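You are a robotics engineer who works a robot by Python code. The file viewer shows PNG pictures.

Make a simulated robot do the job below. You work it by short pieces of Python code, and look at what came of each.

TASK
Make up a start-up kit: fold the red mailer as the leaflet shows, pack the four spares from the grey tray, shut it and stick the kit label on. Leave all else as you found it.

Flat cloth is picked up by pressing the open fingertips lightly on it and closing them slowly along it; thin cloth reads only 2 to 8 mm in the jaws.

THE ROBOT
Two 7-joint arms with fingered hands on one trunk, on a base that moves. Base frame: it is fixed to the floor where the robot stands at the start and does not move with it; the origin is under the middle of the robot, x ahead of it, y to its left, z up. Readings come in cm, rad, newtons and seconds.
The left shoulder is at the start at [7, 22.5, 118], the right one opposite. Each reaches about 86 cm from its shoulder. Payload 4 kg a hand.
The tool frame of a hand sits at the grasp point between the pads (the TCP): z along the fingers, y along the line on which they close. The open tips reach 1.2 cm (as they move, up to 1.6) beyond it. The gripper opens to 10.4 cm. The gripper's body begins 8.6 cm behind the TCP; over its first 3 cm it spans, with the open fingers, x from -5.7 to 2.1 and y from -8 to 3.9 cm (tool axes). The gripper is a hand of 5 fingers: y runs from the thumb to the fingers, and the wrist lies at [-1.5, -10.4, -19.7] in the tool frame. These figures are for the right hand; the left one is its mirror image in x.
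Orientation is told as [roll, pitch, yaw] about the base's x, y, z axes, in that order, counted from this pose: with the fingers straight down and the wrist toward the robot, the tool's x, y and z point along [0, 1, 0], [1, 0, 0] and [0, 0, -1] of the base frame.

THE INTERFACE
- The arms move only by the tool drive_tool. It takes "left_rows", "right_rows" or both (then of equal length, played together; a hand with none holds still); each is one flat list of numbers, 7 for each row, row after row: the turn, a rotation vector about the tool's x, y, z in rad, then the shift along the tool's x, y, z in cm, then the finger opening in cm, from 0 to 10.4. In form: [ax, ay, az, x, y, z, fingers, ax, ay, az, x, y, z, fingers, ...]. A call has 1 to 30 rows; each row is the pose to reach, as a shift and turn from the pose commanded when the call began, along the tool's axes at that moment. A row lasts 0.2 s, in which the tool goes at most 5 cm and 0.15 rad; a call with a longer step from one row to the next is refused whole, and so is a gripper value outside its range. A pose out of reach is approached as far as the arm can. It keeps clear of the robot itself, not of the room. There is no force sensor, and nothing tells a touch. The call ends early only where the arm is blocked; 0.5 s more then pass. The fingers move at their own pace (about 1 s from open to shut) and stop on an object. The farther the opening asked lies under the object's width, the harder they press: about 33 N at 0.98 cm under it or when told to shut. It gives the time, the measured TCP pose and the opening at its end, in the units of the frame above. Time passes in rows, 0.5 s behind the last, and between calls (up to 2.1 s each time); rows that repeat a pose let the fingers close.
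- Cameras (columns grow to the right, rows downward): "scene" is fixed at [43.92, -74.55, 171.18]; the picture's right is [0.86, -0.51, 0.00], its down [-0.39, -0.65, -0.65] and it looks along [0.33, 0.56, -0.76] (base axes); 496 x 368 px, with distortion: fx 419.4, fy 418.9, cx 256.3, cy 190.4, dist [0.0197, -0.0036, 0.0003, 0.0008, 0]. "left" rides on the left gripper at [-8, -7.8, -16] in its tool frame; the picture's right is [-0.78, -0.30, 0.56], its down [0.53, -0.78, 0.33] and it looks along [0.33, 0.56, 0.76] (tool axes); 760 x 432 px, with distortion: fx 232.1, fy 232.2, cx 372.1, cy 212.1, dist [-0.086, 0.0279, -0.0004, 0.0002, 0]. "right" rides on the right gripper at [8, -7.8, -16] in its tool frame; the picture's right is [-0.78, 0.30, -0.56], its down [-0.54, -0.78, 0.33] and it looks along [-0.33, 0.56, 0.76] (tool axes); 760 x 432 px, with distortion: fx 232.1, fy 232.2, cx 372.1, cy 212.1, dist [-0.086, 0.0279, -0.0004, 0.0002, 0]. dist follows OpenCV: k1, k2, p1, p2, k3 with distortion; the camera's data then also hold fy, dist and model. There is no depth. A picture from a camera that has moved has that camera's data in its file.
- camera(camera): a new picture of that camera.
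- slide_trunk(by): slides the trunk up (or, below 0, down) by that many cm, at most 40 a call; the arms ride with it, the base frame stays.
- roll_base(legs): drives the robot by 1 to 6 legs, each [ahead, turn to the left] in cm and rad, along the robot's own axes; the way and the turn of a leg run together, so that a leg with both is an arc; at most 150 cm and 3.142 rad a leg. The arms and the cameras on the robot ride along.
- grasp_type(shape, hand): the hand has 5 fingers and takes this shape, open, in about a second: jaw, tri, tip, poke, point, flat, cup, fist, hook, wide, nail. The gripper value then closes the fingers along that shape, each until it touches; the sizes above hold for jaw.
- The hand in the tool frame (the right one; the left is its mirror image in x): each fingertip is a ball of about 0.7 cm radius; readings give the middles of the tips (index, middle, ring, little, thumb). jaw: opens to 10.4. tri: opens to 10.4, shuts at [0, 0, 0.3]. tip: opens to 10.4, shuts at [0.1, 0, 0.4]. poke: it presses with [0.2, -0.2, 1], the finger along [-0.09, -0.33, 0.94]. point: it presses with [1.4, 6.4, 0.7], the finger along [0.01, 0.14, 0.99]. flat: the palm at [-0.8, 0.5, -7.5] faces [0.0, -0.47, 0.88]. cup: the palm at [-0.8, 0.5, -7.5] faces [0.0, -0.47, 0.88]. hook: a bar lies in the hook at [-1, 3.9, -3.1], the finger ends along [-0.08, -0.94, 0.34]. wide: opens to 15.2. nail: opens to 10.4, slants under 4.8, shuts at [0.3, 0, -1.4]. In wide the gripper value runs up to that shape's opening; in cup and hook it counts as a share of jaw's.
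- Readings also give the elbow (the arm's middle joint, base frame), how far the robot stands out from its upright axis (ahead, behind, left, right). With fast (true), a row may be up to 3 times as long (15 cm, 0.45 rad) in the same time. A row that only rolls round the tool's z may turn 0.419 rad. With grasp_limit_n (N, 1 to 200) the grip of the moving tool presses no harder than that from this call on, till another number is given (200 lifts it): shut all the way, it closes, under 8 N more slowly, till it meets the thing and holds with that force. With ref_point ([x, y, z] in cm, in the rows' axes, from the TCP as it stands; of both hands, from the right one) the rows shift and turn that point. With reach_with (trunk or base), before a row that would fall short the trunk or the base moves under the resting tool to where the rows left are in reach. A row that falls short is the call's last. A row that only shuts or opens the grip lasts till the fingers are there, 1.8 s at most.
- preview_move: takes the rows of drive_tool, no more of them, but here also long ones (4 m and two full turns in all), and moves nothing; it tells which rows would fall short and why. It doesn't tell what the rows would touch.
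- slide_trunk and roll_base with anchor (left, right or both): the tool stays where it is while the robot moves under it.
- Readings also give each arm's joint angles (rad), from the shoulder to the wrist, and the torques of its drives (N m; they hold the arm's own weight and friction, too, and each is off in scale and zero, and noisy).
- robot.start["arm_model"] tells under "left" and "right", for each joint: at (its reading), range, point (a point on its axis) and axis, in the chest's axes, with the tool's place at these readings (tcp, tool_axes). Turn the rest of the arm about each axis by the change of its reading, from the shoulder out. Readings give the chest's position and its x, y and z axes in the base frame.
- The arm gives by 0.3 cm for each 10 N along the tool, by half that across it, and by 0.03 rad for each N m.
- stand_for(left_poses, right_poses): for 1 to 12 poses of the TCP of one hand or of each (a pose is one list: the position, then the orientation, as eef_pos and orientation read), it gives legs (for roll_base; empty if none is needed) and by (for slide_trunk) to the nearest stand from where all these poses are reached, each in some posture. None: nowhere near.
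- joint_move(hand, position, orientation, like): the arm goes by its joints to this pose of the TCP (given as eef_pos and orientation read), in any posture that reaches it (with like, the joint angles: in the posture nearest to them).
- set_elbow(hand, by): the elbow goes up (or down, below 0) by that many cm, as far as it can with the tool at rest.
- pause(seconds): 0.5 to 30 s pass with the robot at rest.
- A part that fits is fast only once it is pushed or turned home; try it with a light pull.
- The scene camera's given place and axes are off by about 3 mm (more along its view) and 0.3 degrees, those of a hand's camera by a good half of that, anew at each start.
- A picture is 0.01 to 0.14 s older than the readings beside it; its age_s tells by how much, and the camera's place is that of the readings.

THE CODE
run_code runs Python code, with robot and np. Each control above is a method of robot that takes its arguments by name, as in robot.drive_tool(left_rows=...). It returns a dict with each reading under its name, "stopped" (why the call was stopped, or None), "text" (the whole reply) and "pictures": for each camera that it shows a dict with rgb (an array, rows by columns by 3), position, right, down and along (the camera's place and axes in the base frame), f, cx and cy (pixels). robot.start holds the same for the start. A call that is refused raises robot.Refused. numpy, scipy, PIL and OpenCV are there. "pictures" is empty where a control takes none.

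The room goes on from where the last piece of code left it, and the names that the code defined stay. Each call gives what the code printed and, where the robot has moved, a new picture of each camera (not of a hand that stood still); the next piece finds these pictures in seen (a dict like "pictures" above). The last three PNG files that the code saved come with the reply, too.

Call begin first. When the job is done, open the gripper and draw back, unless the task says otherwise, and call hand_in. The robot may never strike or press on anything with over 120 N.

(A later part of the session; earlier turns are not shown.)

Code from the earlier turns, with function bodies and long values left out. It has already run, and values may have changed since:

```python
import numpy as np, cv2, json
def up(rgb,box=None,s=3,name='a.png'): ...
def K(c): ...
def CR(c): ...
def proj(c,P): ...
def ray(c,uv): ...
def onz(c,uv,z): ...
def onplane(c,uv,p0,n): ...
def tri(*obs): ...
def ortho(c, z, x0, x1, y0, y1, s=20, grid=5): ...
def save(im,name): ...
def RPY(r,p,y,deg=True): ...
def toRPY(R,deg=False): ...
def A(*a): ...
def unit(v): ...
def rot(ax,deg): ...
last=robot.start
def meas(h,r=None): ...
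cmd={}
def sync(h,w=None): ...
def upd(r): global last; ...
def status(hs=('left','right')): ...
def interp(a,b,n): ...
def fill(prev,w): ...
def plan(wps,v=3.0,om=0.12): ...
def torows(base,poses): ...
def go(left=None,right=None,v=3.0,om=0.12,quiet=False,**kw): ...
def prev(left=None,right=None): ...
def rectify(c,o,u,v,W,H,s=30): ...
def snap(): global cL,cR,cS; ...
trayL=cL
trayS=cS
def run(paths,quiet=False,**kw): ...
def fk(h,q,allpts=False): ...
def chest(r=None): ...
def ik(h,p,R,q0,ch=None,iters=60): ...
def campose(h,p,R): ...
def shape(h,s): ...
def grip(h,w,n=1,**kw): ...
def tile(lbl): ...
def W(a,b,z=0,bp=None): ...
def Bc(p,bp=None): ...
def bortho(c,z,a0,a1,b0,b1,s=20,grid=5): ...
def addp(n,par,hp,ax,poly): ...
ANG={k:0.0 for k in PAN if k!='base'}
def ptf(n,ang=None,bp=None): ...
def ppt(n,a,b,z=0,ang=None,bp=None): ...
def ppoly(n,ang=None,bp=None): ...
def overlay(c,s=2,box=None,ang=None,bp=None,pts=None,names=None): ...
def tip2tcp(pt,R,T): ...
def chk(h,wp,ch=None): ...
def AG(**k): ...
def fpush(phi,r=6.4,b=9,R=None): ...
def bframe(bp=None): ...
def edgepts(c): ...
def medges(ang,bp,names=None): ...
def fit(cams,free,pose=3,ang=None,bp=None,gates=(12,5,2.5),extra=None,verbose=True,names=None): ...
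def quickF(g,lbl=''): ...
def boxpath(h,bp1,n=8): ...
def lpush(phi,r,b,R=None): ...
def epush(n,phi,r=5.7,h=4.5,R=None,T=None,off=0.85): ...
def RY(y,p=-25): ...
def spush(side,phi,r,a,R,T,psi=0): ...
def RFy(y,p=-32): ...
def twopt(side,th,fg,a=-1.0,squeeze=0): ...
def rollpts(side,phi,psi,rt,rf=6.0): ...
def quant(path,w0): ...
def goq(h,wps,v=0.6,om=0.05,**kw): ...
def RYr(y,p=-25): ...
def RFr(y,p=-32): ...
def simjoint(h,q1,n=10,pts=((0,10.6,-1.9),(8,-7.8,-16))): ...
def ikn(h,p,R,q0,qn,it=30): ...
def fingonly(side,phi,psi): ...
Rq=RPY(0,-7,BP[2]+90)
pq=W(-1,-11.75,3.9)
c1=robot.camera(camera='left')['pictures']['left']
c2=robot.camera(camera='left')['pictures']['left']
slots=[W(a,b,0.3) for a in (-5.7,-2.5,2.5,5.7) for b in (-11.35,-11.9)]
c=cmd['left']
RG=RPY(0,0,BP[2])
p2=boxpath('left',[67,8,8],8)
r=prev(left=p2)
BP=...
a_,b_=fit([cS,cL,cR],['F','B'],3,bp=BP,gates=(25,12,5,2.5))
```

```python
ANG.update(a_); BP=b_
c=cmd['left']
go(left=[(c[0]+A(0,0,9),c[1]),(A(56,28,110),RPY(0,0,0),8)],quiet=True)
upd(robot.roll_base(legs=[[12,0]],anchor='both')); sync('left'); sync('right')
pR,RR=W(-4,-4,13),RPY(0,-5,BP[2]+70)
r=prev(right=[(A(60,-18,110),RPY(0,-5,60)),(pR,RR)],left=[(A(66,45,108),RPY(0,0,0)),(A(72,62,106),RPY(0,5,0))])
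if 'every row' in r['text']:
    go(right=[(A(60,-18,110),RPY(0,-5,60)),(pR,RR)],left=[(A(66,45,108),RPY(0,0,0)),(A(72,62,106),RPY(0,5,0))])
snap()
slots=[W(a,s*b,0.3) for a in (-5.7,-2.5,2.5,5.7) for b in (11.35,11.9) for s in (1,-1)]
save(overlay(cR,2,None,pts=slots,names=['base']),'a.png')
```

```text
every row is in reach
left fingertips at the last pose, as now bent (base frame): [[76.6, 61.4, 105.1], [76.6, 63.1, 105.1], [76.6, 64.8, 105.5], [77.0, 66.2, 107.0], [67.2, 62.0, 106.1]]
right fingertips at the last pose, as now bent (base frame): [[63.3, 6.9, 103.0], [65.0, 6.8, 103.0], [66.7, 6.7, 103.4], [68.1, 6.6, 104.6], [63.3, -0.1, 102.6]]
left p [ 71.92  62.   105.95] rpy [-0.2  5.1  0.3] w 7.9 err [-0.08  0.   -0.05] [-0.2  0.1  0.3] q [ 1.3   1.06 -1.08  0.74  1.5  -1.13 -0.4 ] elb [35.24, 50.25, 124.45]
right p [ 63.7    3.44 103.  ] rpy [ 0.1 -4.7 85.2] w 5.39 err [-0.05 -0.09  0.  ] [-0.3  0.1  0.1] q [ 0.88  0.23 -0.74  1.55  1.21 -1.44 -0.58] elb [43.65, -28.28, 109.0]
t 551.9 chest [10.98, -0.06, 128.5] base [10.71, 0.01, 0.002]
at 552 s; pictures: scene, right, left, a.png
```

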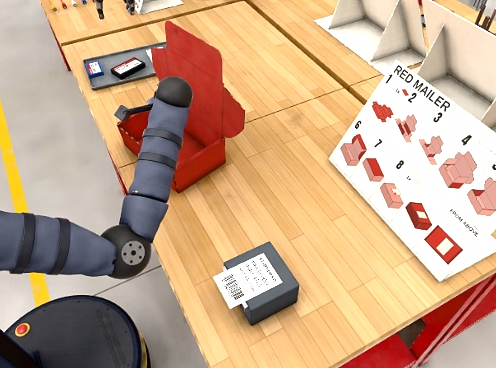

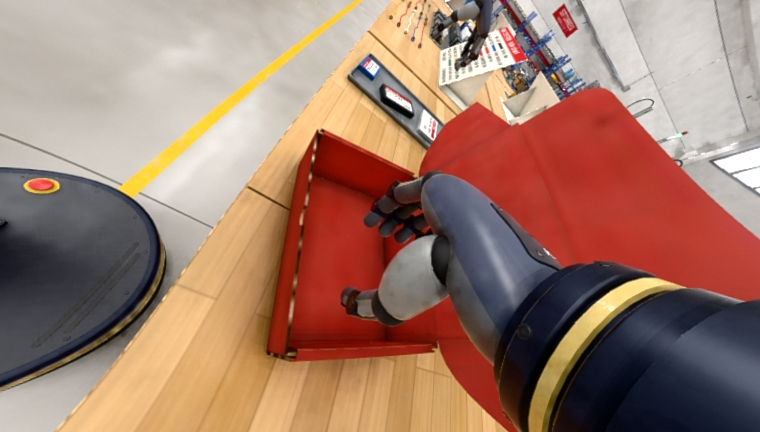

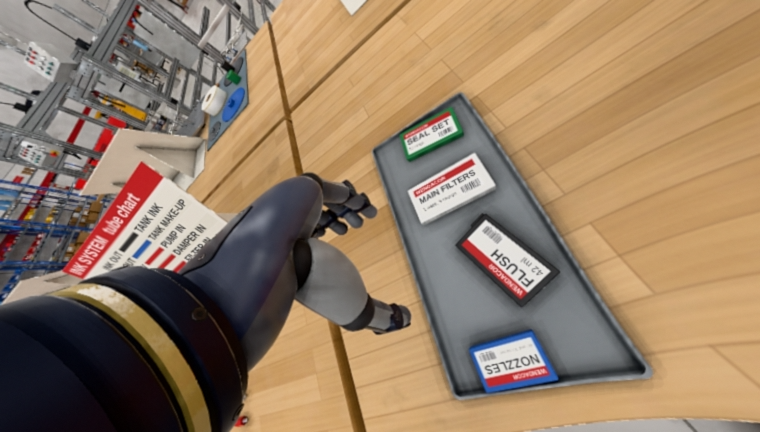

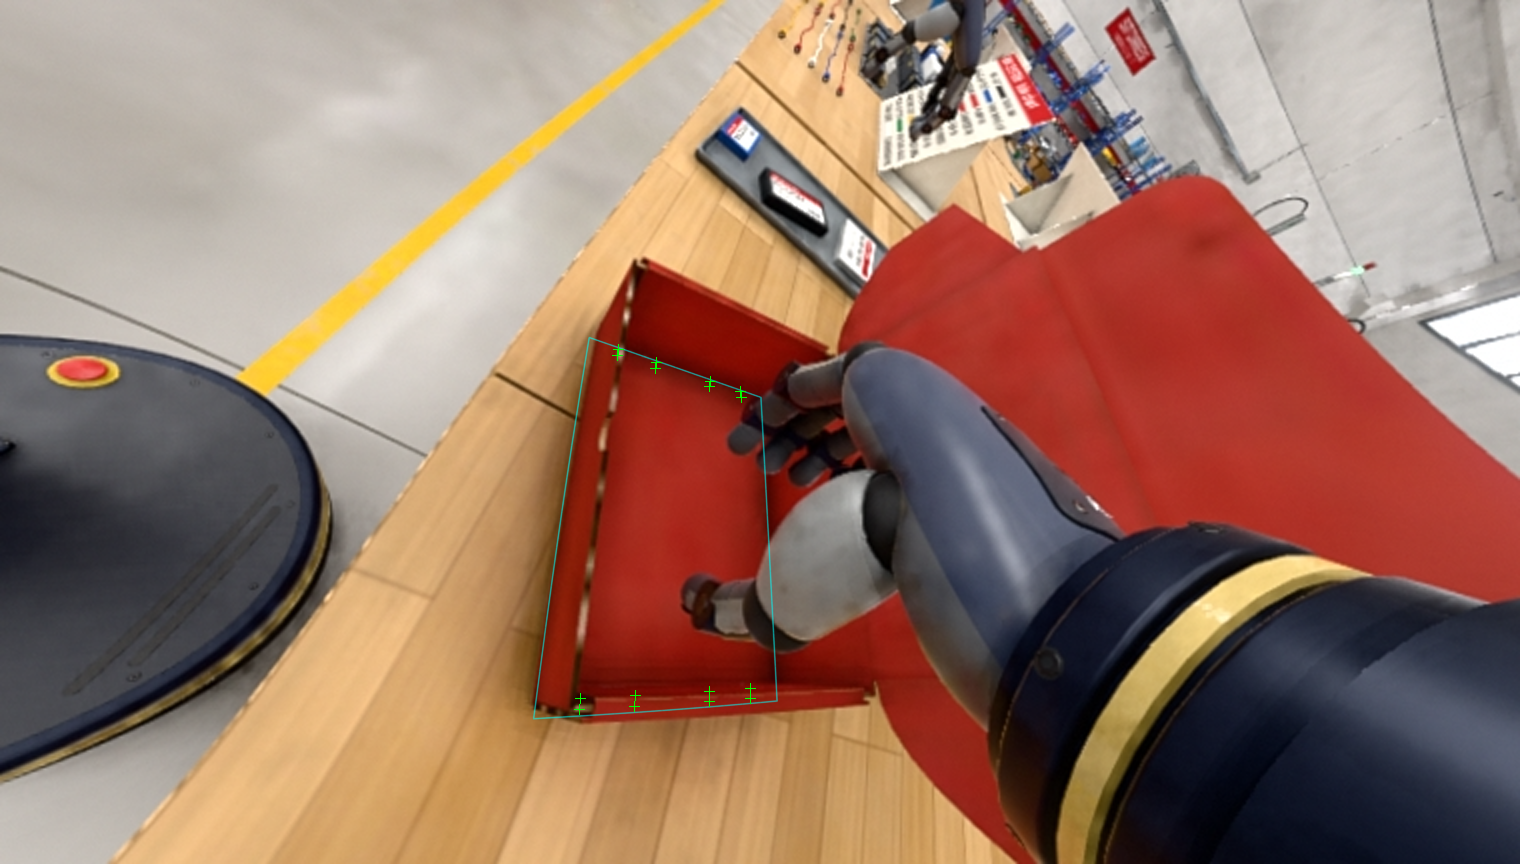

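```python
v1=cL
go(right=[(A(60,-18,110),RPY(0,-5,60)),(A(56,-24,112),RPY(0,-5,40))],left=[(A(76,56,104),RPY(0,5,0)),(A(82,56,103),RPY(0,5,5))],quiet=True)
snap(); v2=cL
def ncc(x0,x1,y0,y1,cams):
    best=[]
    for z in np.arange(90.0,95.5,0.1):
        ims=[cv2.GaussianBlur(cv2.cvtColor(ortho(c,z,x0,x1,y0,y1,15,0),cv2.COLOR_RGB2GRAY).astype(np.float32),(0,0),1.5) for c in cams]
        s=np.mean([np.corrcoef(ims[i].ravel(),ims[j].ravel())[0,1] for i in range(len(ims)) for j in range(i)]); best.append((round(s,3),round(z,1)))
    return sorted(best)[-1]
for n,bx in dict(seal=(88,92,49,55),filt=(78,82.5,51,58.5),flush=(66.5,72,51.5,55.5),noz=(58,61,56,61)).items():
    print(n,ncc(*bx,[v1,v2,trayL]),ncc(*bx,[v1,v2]),ncc(*bx,[v1,trayS]))
save(np.hstack([ortho(c,92.8,54,98,43,69,25) for c in (v1,v2)]),'a.png')
```

```text
NOTE ['left hand out of reach, approached as far as the arm can: row 11 (row 11: the arm is stretched; short by 1.5 cm and 0.017 rad)']
STOPPED None chunk from 0 of 11
left p [ 80.47  56.04 103.03] rpy [-0.1  5.   4. ] w 7.9 err [-1.53  0.04  0.03] [-0.1  0.  -1. ] q [ 1.43  0.64 -1.08  0.19  1.4  -1.03 -0.48] elb [44.94, 40.88, 125.59]
right p [ 55.78 -24.08 112.11] rpy [ 0.  -4.9 40.2] w 5.39 err [-0.22 -0.08  0.11] [-0.1  0.1  0.2] q [ 0.49  0.96 -0.12  2.24  1.3  -1.5   0.08] elb [28.93, -49.42, 112.14]
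t 555.5 chest [11.01, 0.07, 128.39] base [10.71, 0.01, 0.002]
Traceback (most recent call last):
  File "code67", line 3, in <module>
    go(right=[(A(60,-18,110),RPY(0,-5,60)),(A(56,-24,112),RPY(0,-5,40))],left=[(A(76,56,104),RPY(0,5,0)),(A(82,56,103),RPY(0,5,5))],quiet=True)
    ~~^^^^^^^^^^^^^^^^^^^^^^^^^^^^^^^^^^^^^^^^^^^^^^^^^^^^^^^^^^^^^^^^^^^^^^^^^^^^^^^^^^^^^^^^^^^^^^^^^^^^^^^^^^^^^^^^^^^^^^^^^^^^^^^^^^^^^^^^^
  File "code4", line 66, in go
    return run(plan(wps,v,om),quiet,**kw)
  File "code8", line 15, in run
    raise RuntimeError('stopped')
RuntimeError: stopped
at 556 s; pictures: scene, right, left
```

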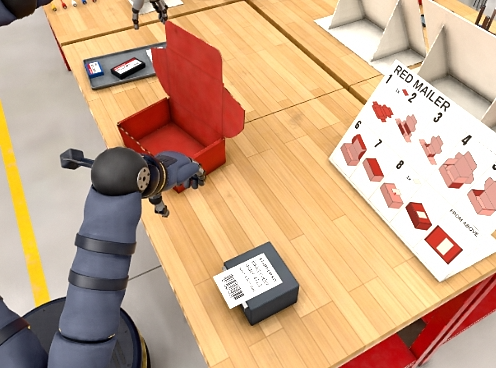

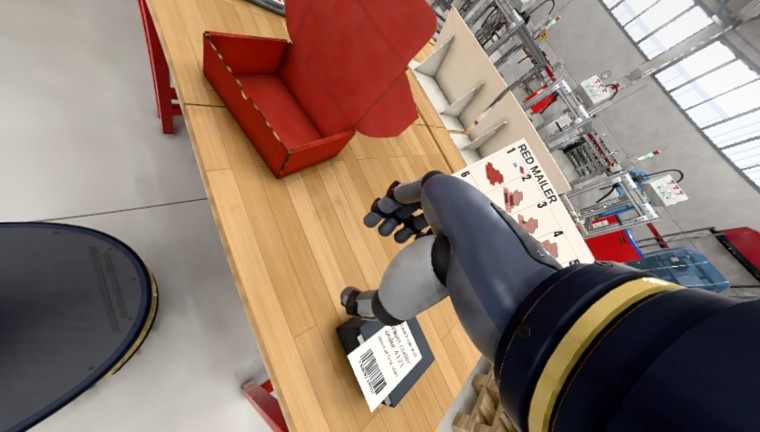

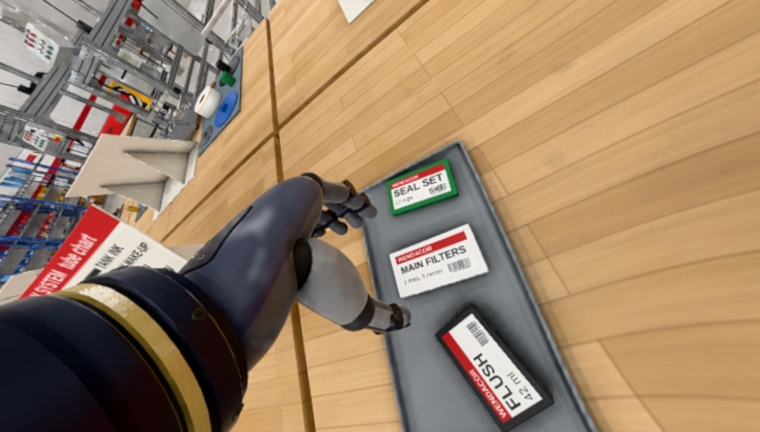

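```python
snap(); v2=cL
def ncc(x0,x1,y0,y1,cams):
    best=[]
    for z in np.arange(90.0,95.5,0.1):
        ims=[cv2.GaussianBlur(cv2.cvtColor(ortho(c,z,x0,x1,y0,y1,15,0),cv2.COLOR_RGB2GRAY).astype(np.float32),(0,0),1.5) for c in cams]
        s=np.mean([np.corrcoef(ims[i].ravel(),ims[j].ravel())[0,1] for i in range(len(ims)) for j in range(i)]); best.append((round(float(s),3),round(float(z),1)))
    return sorted(best)[-1]
for n,bx in dict(seal=(88,92,49,55),filt=(78,82.5,51,58.5),flush=(66.5,72,51.5,55.5),noz=(58,61,56,61)).items():
    print(n,ncc(*bx,[v1,v2,trayL]),ncc(*bx,[v1,v2]),ncc(*bx,[v1,trayS]))
save(np.hstack([ortho(c,92.8,54,98,43,69,25) for c in (v1,v2)]),'a.png')
```

```text
seal (0.956, 91.4) (0.982, 91.4) (0.672, 90.8)
filt (0.957, 91.8) (0.984, 91.8) (0.361, 90.0)
flush (0.844, 92.1) (0.979, 92.1) (0.827, 91.8)
numpy/lib/_function_base_impl.py:3065: RuntimeWarning: invalid value encountered in divide
  c /= stddev[:, None]
numpy/lib/_function_base_impl.py:3066: RuntimeWarning: invalid value encountered in divide
  c /= stddev[None, :]
noz (nan, 95.4) (nan, 95.4) (0.545, 93.0)
at 556 s; pictures: a.png
```

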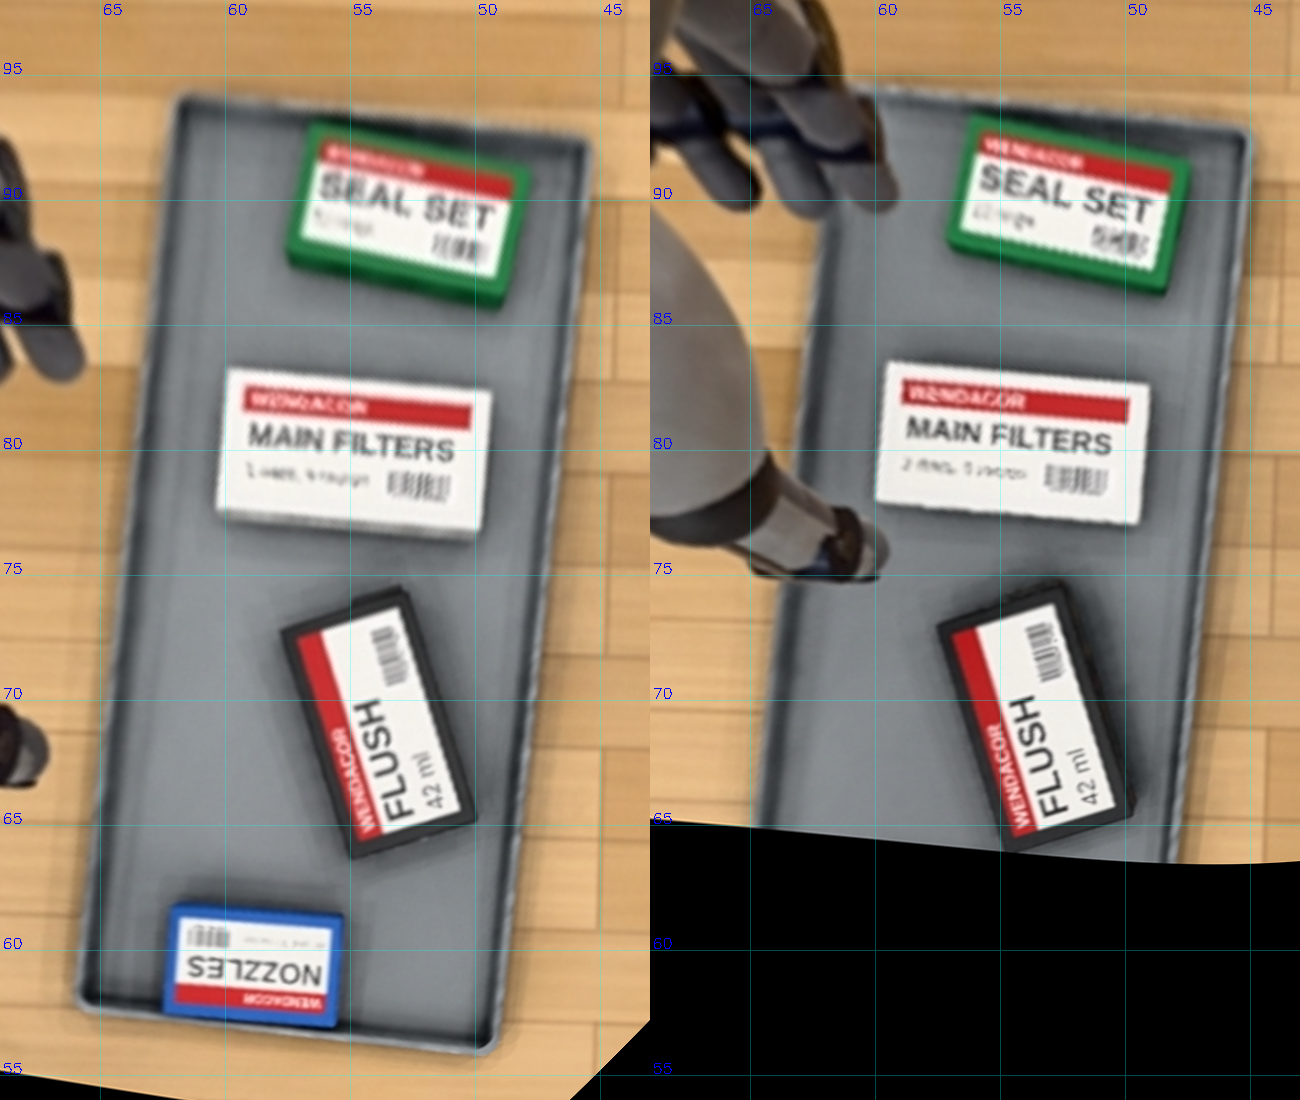

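```python
def ncc(x0,x1,y0,y1,cams,zr=(87,95.5)):
    best=[]
    for z in np.arange(*zr,0.1):
        ims=[cv2.GaussianBlur(cv2.cvtColor(ortho(c,z,x0,x1,y0,y1,15,0),cv2.COLOR_RGB2GRAY).astype(np.float32),(0,0),1.5) for c in cams]
        s=np.mean([np.corrcoef(ims[i].ravel(),ims[j].ravel())[0,1] for i in range(len(ims)) for j in range(i)]); best.append((round(float(s),3),round(float(z),1)))
    return sorted(best)[-1]
print('wood',ncc(72,88,36,44,[v1,v2]),ncc(97,108,42,56,[v1,v2]),ncc(72,88,36,44,[v1,trayL]))
print('rim',ncc(91,97,44,48,[v1,v2]),ncc(54,58,48,52,[v1,trayL]))
print('noz',ncc(58,61,56,61,[v1,trayL]))
up(trayS['rgb'],(78,34,214,94),10,'a.png')
up(v1['rgb'],(380,90,580,400),4,'b.png')
```

```text
wood (0.983, 90.0) (0.989, 89.6) (0.954, 89.9)
rim (0.962, 90.9) (0.944, 91.4)
noz (0.84, 91.8)
at 556 s; pictures: a.png, b.png
```

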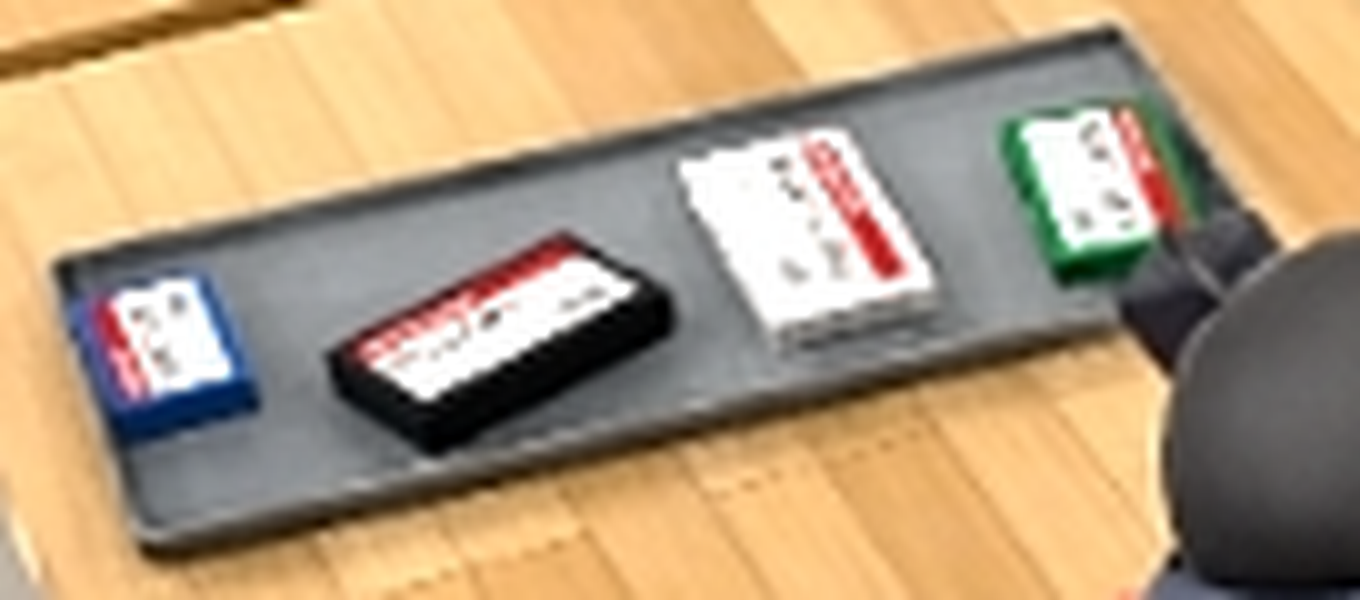

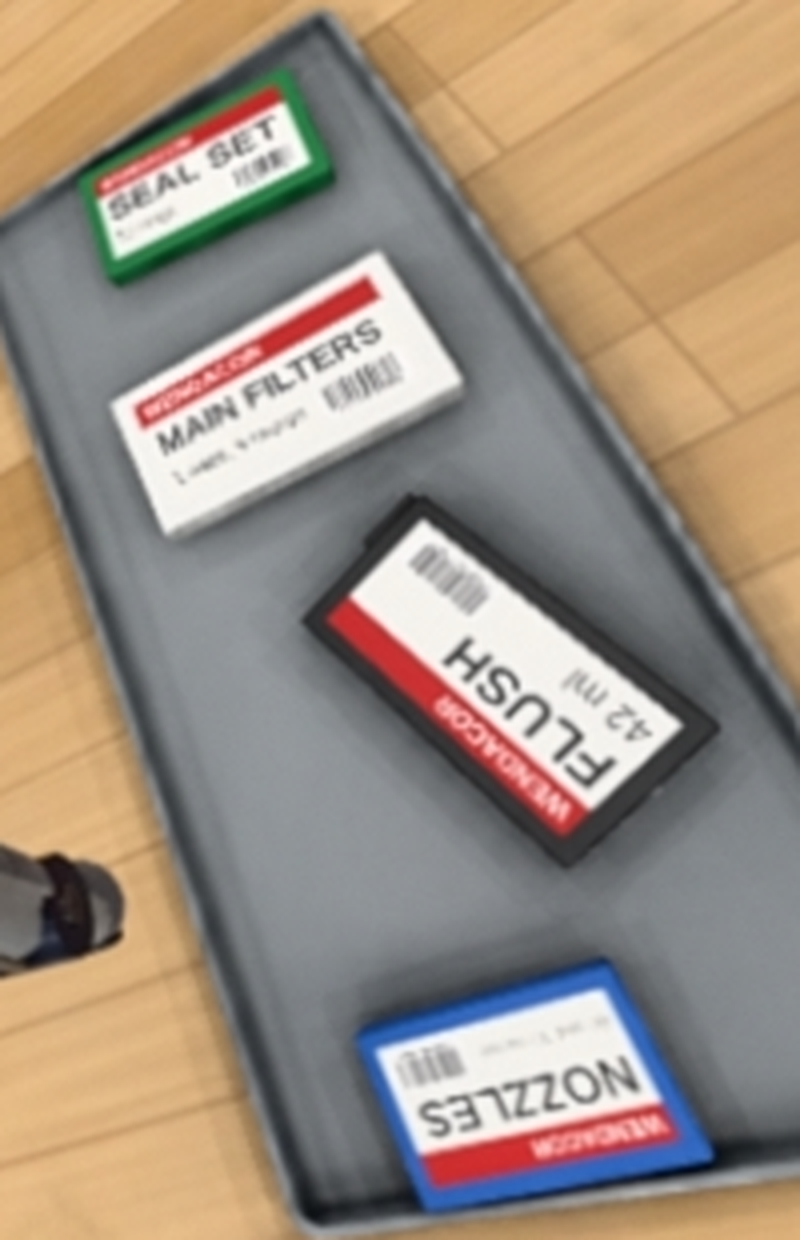

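```python
ims=[ortho(v2,91.6,84,97,44,62,38,1),ortho(v2,91.85,74,87,46,64,38,1),ortho(v1,92.15,62,76,45,63,38,1),ortho(v1,91.8,53,67,50,68,38,1)]
save(np.vstack([np.hstack(ims[:2]),np.hstack(ims[2:])]),'a.png')
```

```text
at 556 s; pictures: a.png
```

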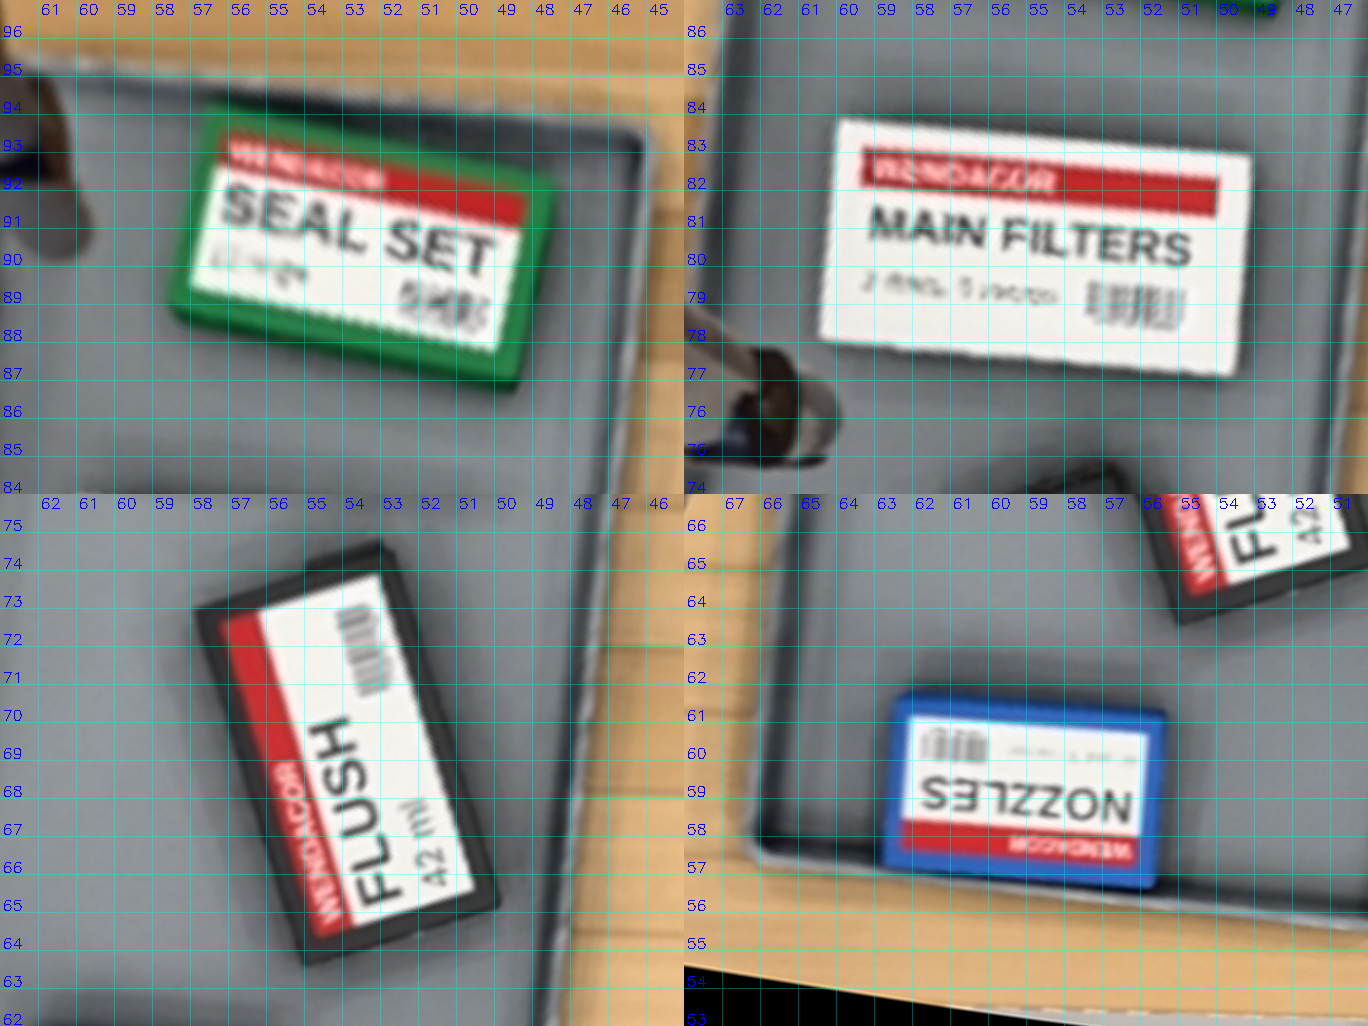

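```python
def gp(cx,cy,yaw,off,z=91.62,pitch=1):
    R=RPY(0,pitch,yaw); return A(cx,cy,z)-R[:,0]*off,R
G=dict(filt=gp(80.5,54.75,-5,0.9),flush=gp(69.1,53.9,-72.2,0.9),seal=gp(90.65,52.45,-101.2,0.7),noz=gp(59.2,59.05,-93.5,0.4))
def pose6(p,R): return [float(x) for x in list(p)+list(toRPY(R))]
poses=[pose6(*G[k]) for k in G]+[pose6(G['seal'][0]+A(2,0,10),G['seal'][1]),pose6(W(0.4,-4.3,1.7),RPY(0,0,BP[2]-90)),pose6(W(0.4,-4.3,13),RPY(0,0,BP[2]-90)),pose6(W(0.3,-5,4),RPY(0,0,BP[2])),pose6(W(0.3,-5,13),RPY(0,0,BP[2]))]
r=robot.stand_for(left_poses=poses); print(r['text'] if r else r)
status(); print(last['stands out'])
```

```text
legs: [[0.0, 0.464], [33.54, 0.0], [0.0, -0.726]]
by: 0.0
left p [ 80.47  56.04 103.03] rpy [-0.1  5.   4. ] w 7.9 err [0. 0. 0.] [0. 0. 0.] q [ 1.43  0.64 -1.08  0.19  1.4  -1.03 -0.48] elb [44.94, 40.88, 125.59]
right p [ 55.78 -24.08 112.11] rpy [ 0.  -4.9 40.2] w 5.39 err [0. 0. 0.] [0. 0. 0.] q [ 0.49  0.96 -0.12  2.24  1.3  -1.5   0.08] elb [28.93, -49.42, 112.14]
t 555.5 chest [11.01, 0.07, 128.39] base [10.71, 0.01, 0.002]
[77.3, 27.0, 62.3, 57.5]
at 556 s; pictures: scene
```

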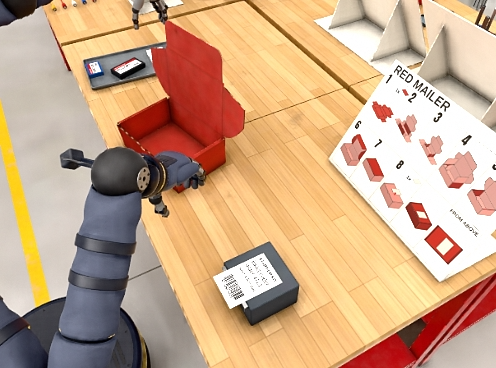

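```python
go(right=[(A(50,-28,120),RPY(0,-10,40))],left=[(A(72,54,112),RPY(0,0,-5))],quiet=True)
upd(robot.roll_base(legs=[[10.5,0]])); upd(robot.slide_trunk(by=-6)); sync('left'); sync('right'); status()
G['seal']=gp(90.65,52.45,78.8,0.7)
up_=lambda g,dz:(g[0]+A(0,0,dz),g[1])
RP1=RPY(0,1,BP[2]-90); RP2=RPY(0,1,BP[2])
PL=dict(filt=(W(0.3,-4.4,1.65),RP1),flush=(W(0.5,4.2,1.65),RP1),seal=(W(0.5,-5.1,3.3),RP2),noz=(W(1.0,3.8,3.6),RP2))
for k in G:
    print(k); r=robot.preview_move(left_rows=torows(cmd['left'],[[*x,8] for x in (up_(G[k],10),G[k],up_(G[k],12),(A(64,36,105),RPY(0,0,-40)),up_(PL[k],11),PL[k])])); print(r['text'].split('\n')[0])
```

```text
left p [ 82.59  53.91 106.31] rpy [ 0.1 -0.1 -5. ] w 7.9 err [0. 0. 0.] [0. 0. 0.] q [ 1.35  1.2  -1.11  1.18  1.49 -1.13 -0.15] elb [41.77, 52.54, 119.9]
right p [ 60.51 -27.98 114.07] rpy [ -0.1 -10.1  39.8] w 5.39 err [0. 0. 0.] [0. 0. 0.] q [ 0.34  1.08  0.34  2.33  1.61 -1.58  0.09] elb [35.21, -51.64, 108.88]
t 560.8 chest [21.33, 0.16, 122.19] base [21.58, 0.35, 0.003]
filt
every row is in reach
flush
every row is in reach
seal
every row is in reach
noz
every row is in reach
at 561 s; pictures: scene, right, left
```

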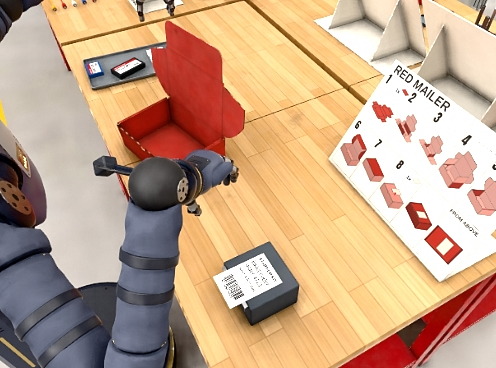

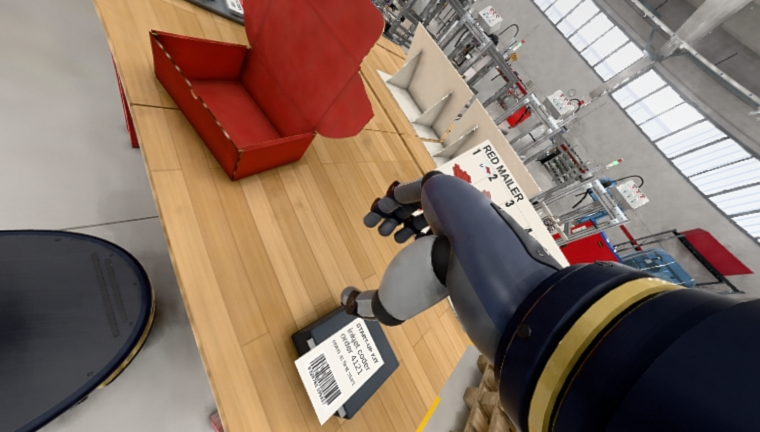

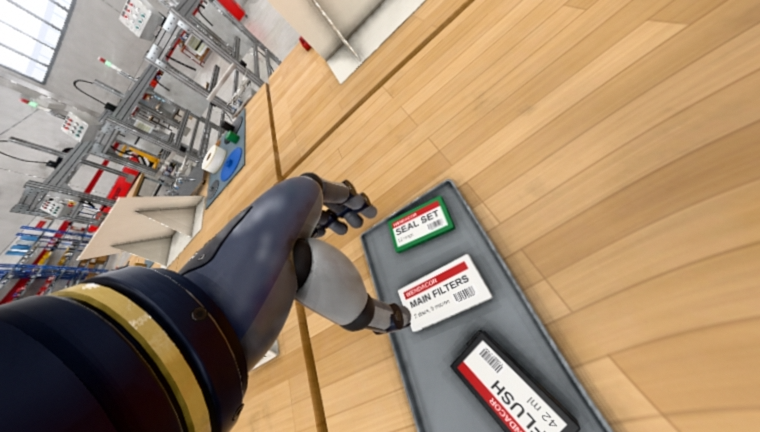

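```python
PL=dict(flush=(W(0.5,-4.5,1.65),RP1),filt=(W(0.3,3.9,1.65),RP1),seal=(W(0.6,3.2,3.3),RP2),noz=(W(1.2,-4.9,3.6),RP2))
g=G['flush']
go(left=[(*up_(g,10),7.2),up_(g,3)],v=2.5,quiet=True)
go(left=[up_(g,0.6)],v=0.8,quiet=True); t0=np.array(last['left_joint torques'])
go(left=[g],v=0.3); print(np.array(last['left_joint torques'])-t0)
```

```text
left p [68.15 53.76 91.69] rpy [  0.3   0.8 -72. ] w 7.08 err [-0.09  0.14  0.07] [-0.1 -0.3  0.2] q [ 0.99  1.3  -1.12  1.07  2.14 -1.4  -1.64] elb [37.68, 53.88, 117.01]
t 565.4 chest [21.37, -0.03, 121.94] base [21.58, 0.35, 0.003]
[-1.2  -0.28 -0.65 -0.48 -0.23 -0.02 -0.09]
at 565 s; pictures: scene, left
```

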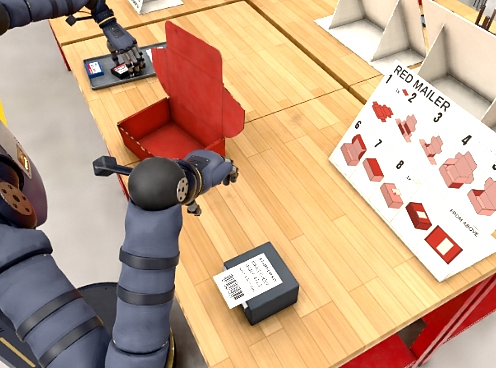

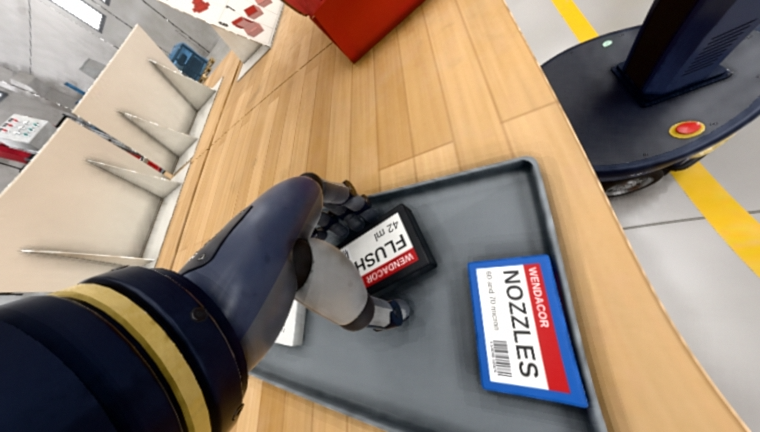

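```python
grip('left',0,3,grasp_limit_n=15); print(last['left_width'],last['left_fingertips'])
go(left=[up_(g,2)],v=0.7,quiet=True); go(left=[up_(g,11)],v=2); print(last['left_width'])
snap()
def itemov(c,h,L,Wd,off,ztop,along='x',s=2):
    p,R=meas(h); hx,hy=(L/2,Wd/2) if along=='x' else (Wd/2,L/2)
    pts=[p+R@A(off+i*hx,j*hy,ztop) for i in(-1,1) for j in(-1,1)]
    return overlay(c,s,None,pts=pts,names=['base'])
save(itemov(cL,'left',9.8,5.2,0.9,-0.5),'a.png')
```

```text
5.11 [[-0.55, 3.26, 0.38], [1.15, 3.43, 0.4], [2.72, 3.41, -0.03], [4.31, 3.12, -1.22], [-0.03, -3.34, 0.31]]
left p [ 68.26  53.52 102.53] rpy [  0.2   0.9 -72.2] w 4.95 err [ 0.02 -0.1  -0.09] [-0.1 -0.3  0. ] q [ 1.16  1.35 -1.01  1.14  2.05 -1.62 -1.45] elb [36.86, 54.31, 119.17]
t 570.2 chest [21.4, -0.01, 121.93] base [21.58, 0.35, 0.003]
4.95
at 570 s; pictures: scene, left, a.png
```

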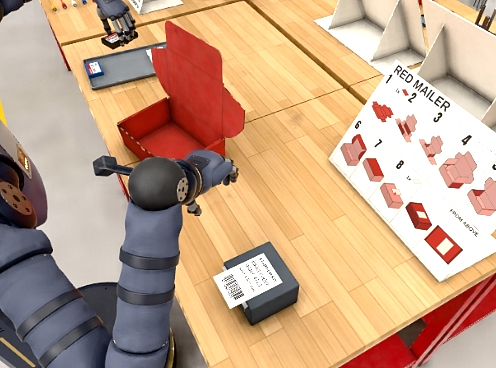

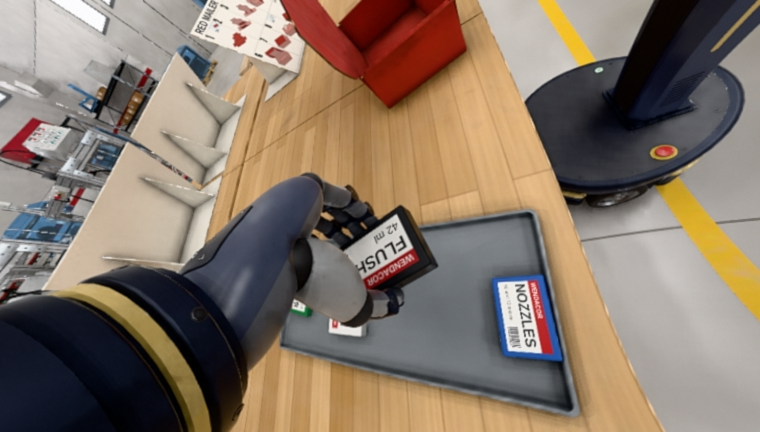

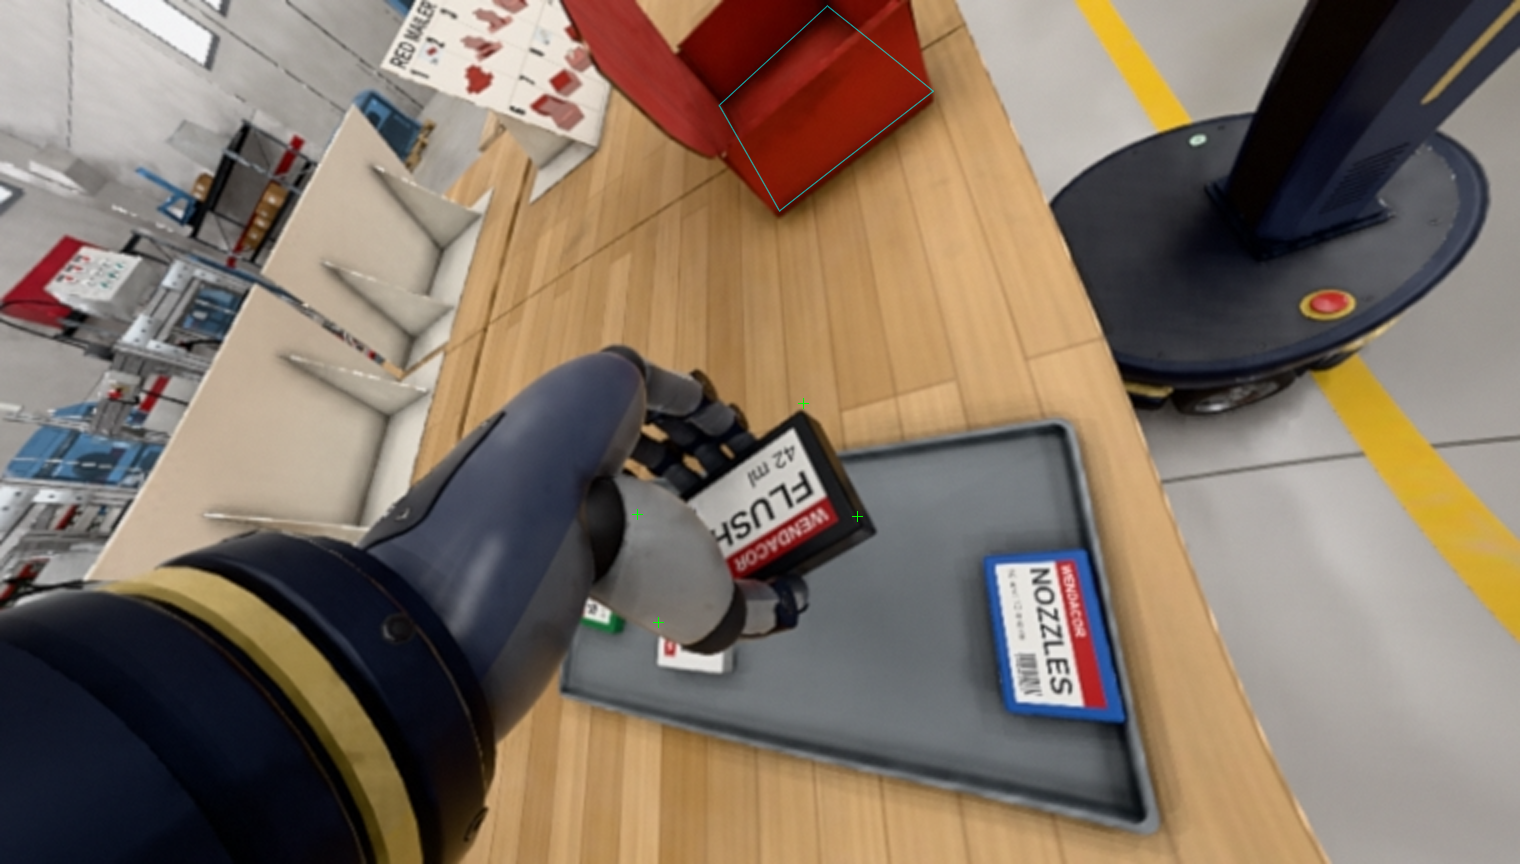

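```python
pl=PL['flush']
go(left=[(W(-4,36,13),RP1),(W(-3,10,13),RP1),(W(0.5,-4.5,12),RP1)],v=2.5,quiet=True); print(last['left_width'])
go(left=[up_(pl,1.0)],v=1.5,quiet=True)
go(left=[pl],v=0.4)
grip('left',6.6,3)
go(left=[up_(pl,11)],v=1.5,quiet=True)
snap(); save(overlay(cL,2),'a.png')
```

```text
4.94
left p [68.25  4.14 91.59] rpy [  0.1   0.8 -74.9] w 4.93 err [ 0.02 -0.08 -0.06] [-0.2 -0.2  0. ] q [ 1.05  0.67 -1.25  1.88  1.3  -1.04 -0.2 ] elb [52.13, 41.58, 109.2]
t 578.6 chest [21.39, 0.09, 122.12] base [21.58, 0.35, 0.003]
at 583 s; pictures: scene, left, a.png
```

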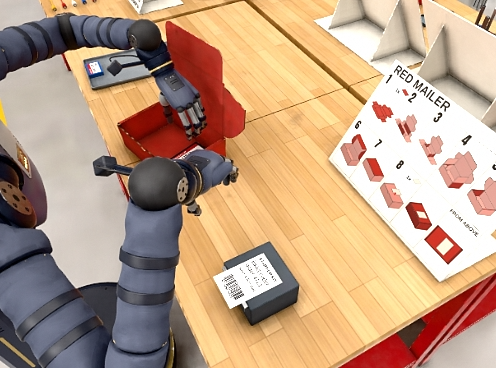

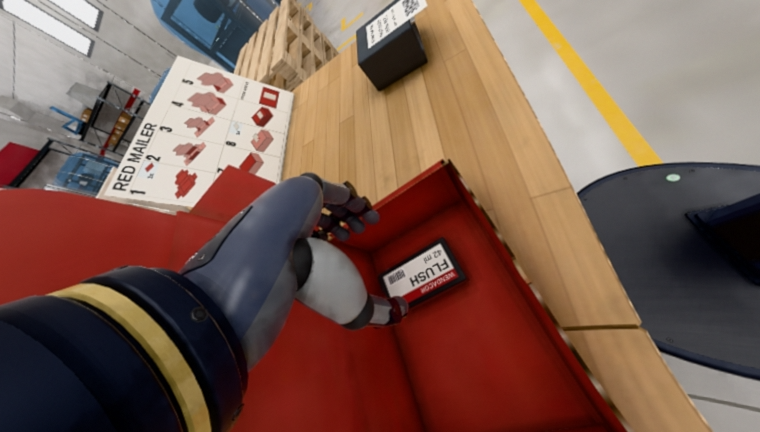

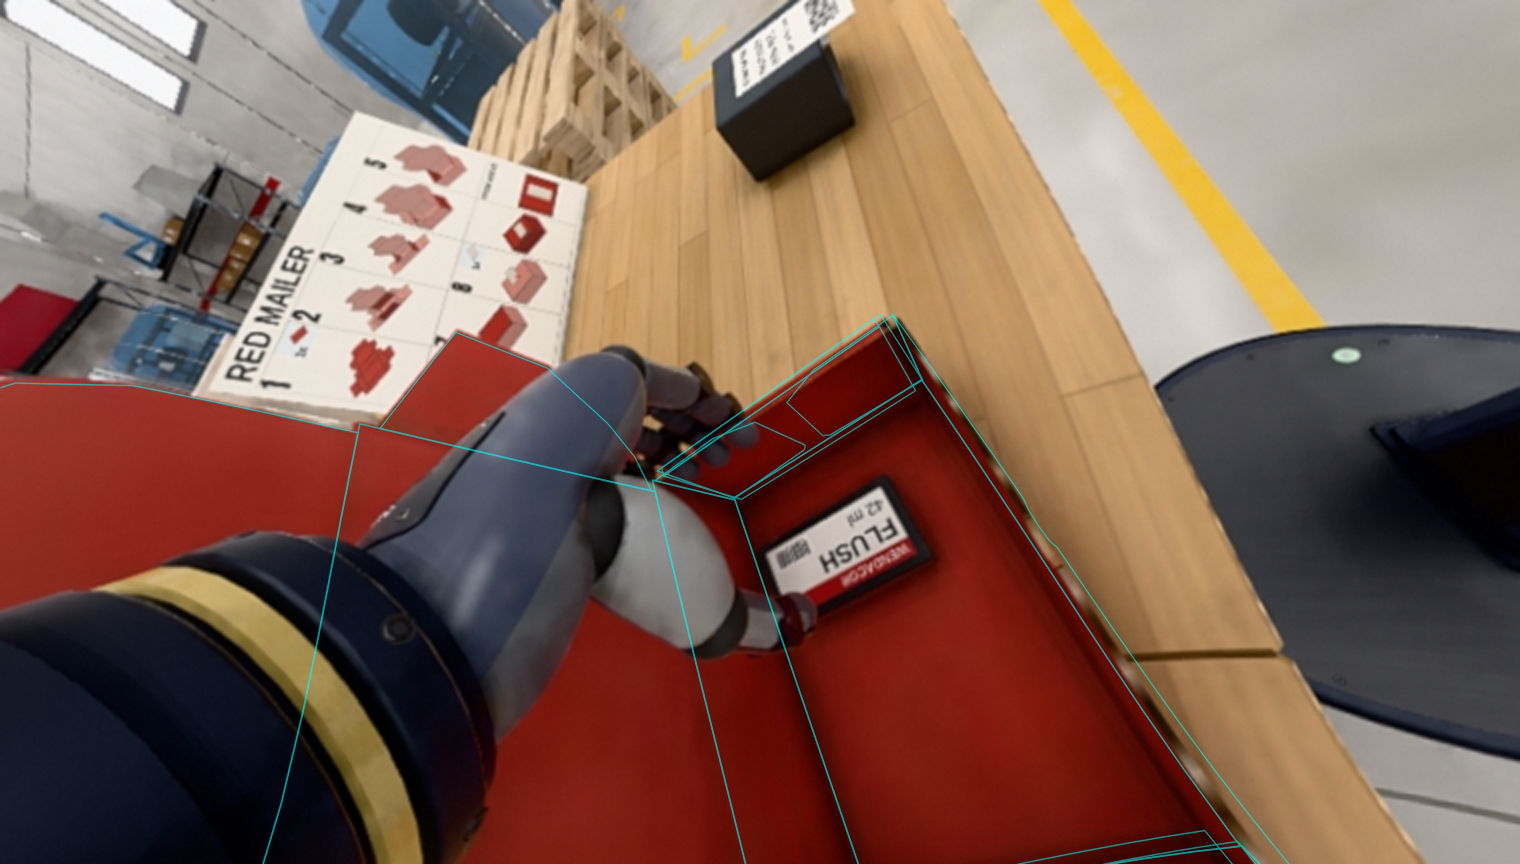

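```python
g=G['filt']
go(left=[(W(-3,10,13),RP1),(W(-4,36,13),RP1),(*up_(g,11),7.8),up_(g,3)],v=3,quiet=True)
go(left=[up_(g,0.6)],v=0.8,quiet=True); t0=np.array(last['left_joint torques'])
go(left=[g],v=0.3); print(np.array(last['left_joint torques'])-t0)
c0=robot.camera(camera='left')['pictures']['left']; save(c0['rgb'],'a.png')
grip('left',0,3,grasp_limit_n=15); print(last['left_width'],last['left_fingertips'])
go(left=[up_(g,2)],v=0.7,quiet=True); go(left=[up_(g,11)],v=2); print(last['left_width'])
snap(); save(itemov(cL,'left',10.95,5.8,0.9,-0.25),'b.png')
```

```text
left p [80.43 53.87 91.58] rpy [-0.   0.7 -4.9] w 7.82 err [ 0.01  0.02 -0.04] [-0.  -0.3  0.1] q [ 0.96  1.21 -1.04  1.21  1.5  -0.83 -0.18] elb [39.93, 52.8, 115.6]
t 590.4 chest [21.44, 0.1, 122.17] base [21.58, 0.35, 0.003]
[-1.66 -1.31 -1.19 -0.68 -0.03 -0.24 -0.02]
5.19 [[-0.6, 3.44, 0.45], [1.06, 3.35, 0.37], [2.82, 3.3, 0.03], [4.2, 2.98, -1.25], [-0.03, -3.39, 0.3]]
left p [ 80.31  53.78 102.5 ] rpy [ 0.1  1.  -4.9] w 5.16 err [-0.11 -0.07 -0.12] [0.1 0.  0.1] q [ 1.13  1.25 -0.96  1.28  1.46 -1.09 -0.13] elb [39.72, 53.33, 118.19]
t 594.8 chest [21.48, 0.14, 122.17] base [21.58, 0.35, 0.003]
5.16
at 595 s; pictures: scene, left, a.png, b.png
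```

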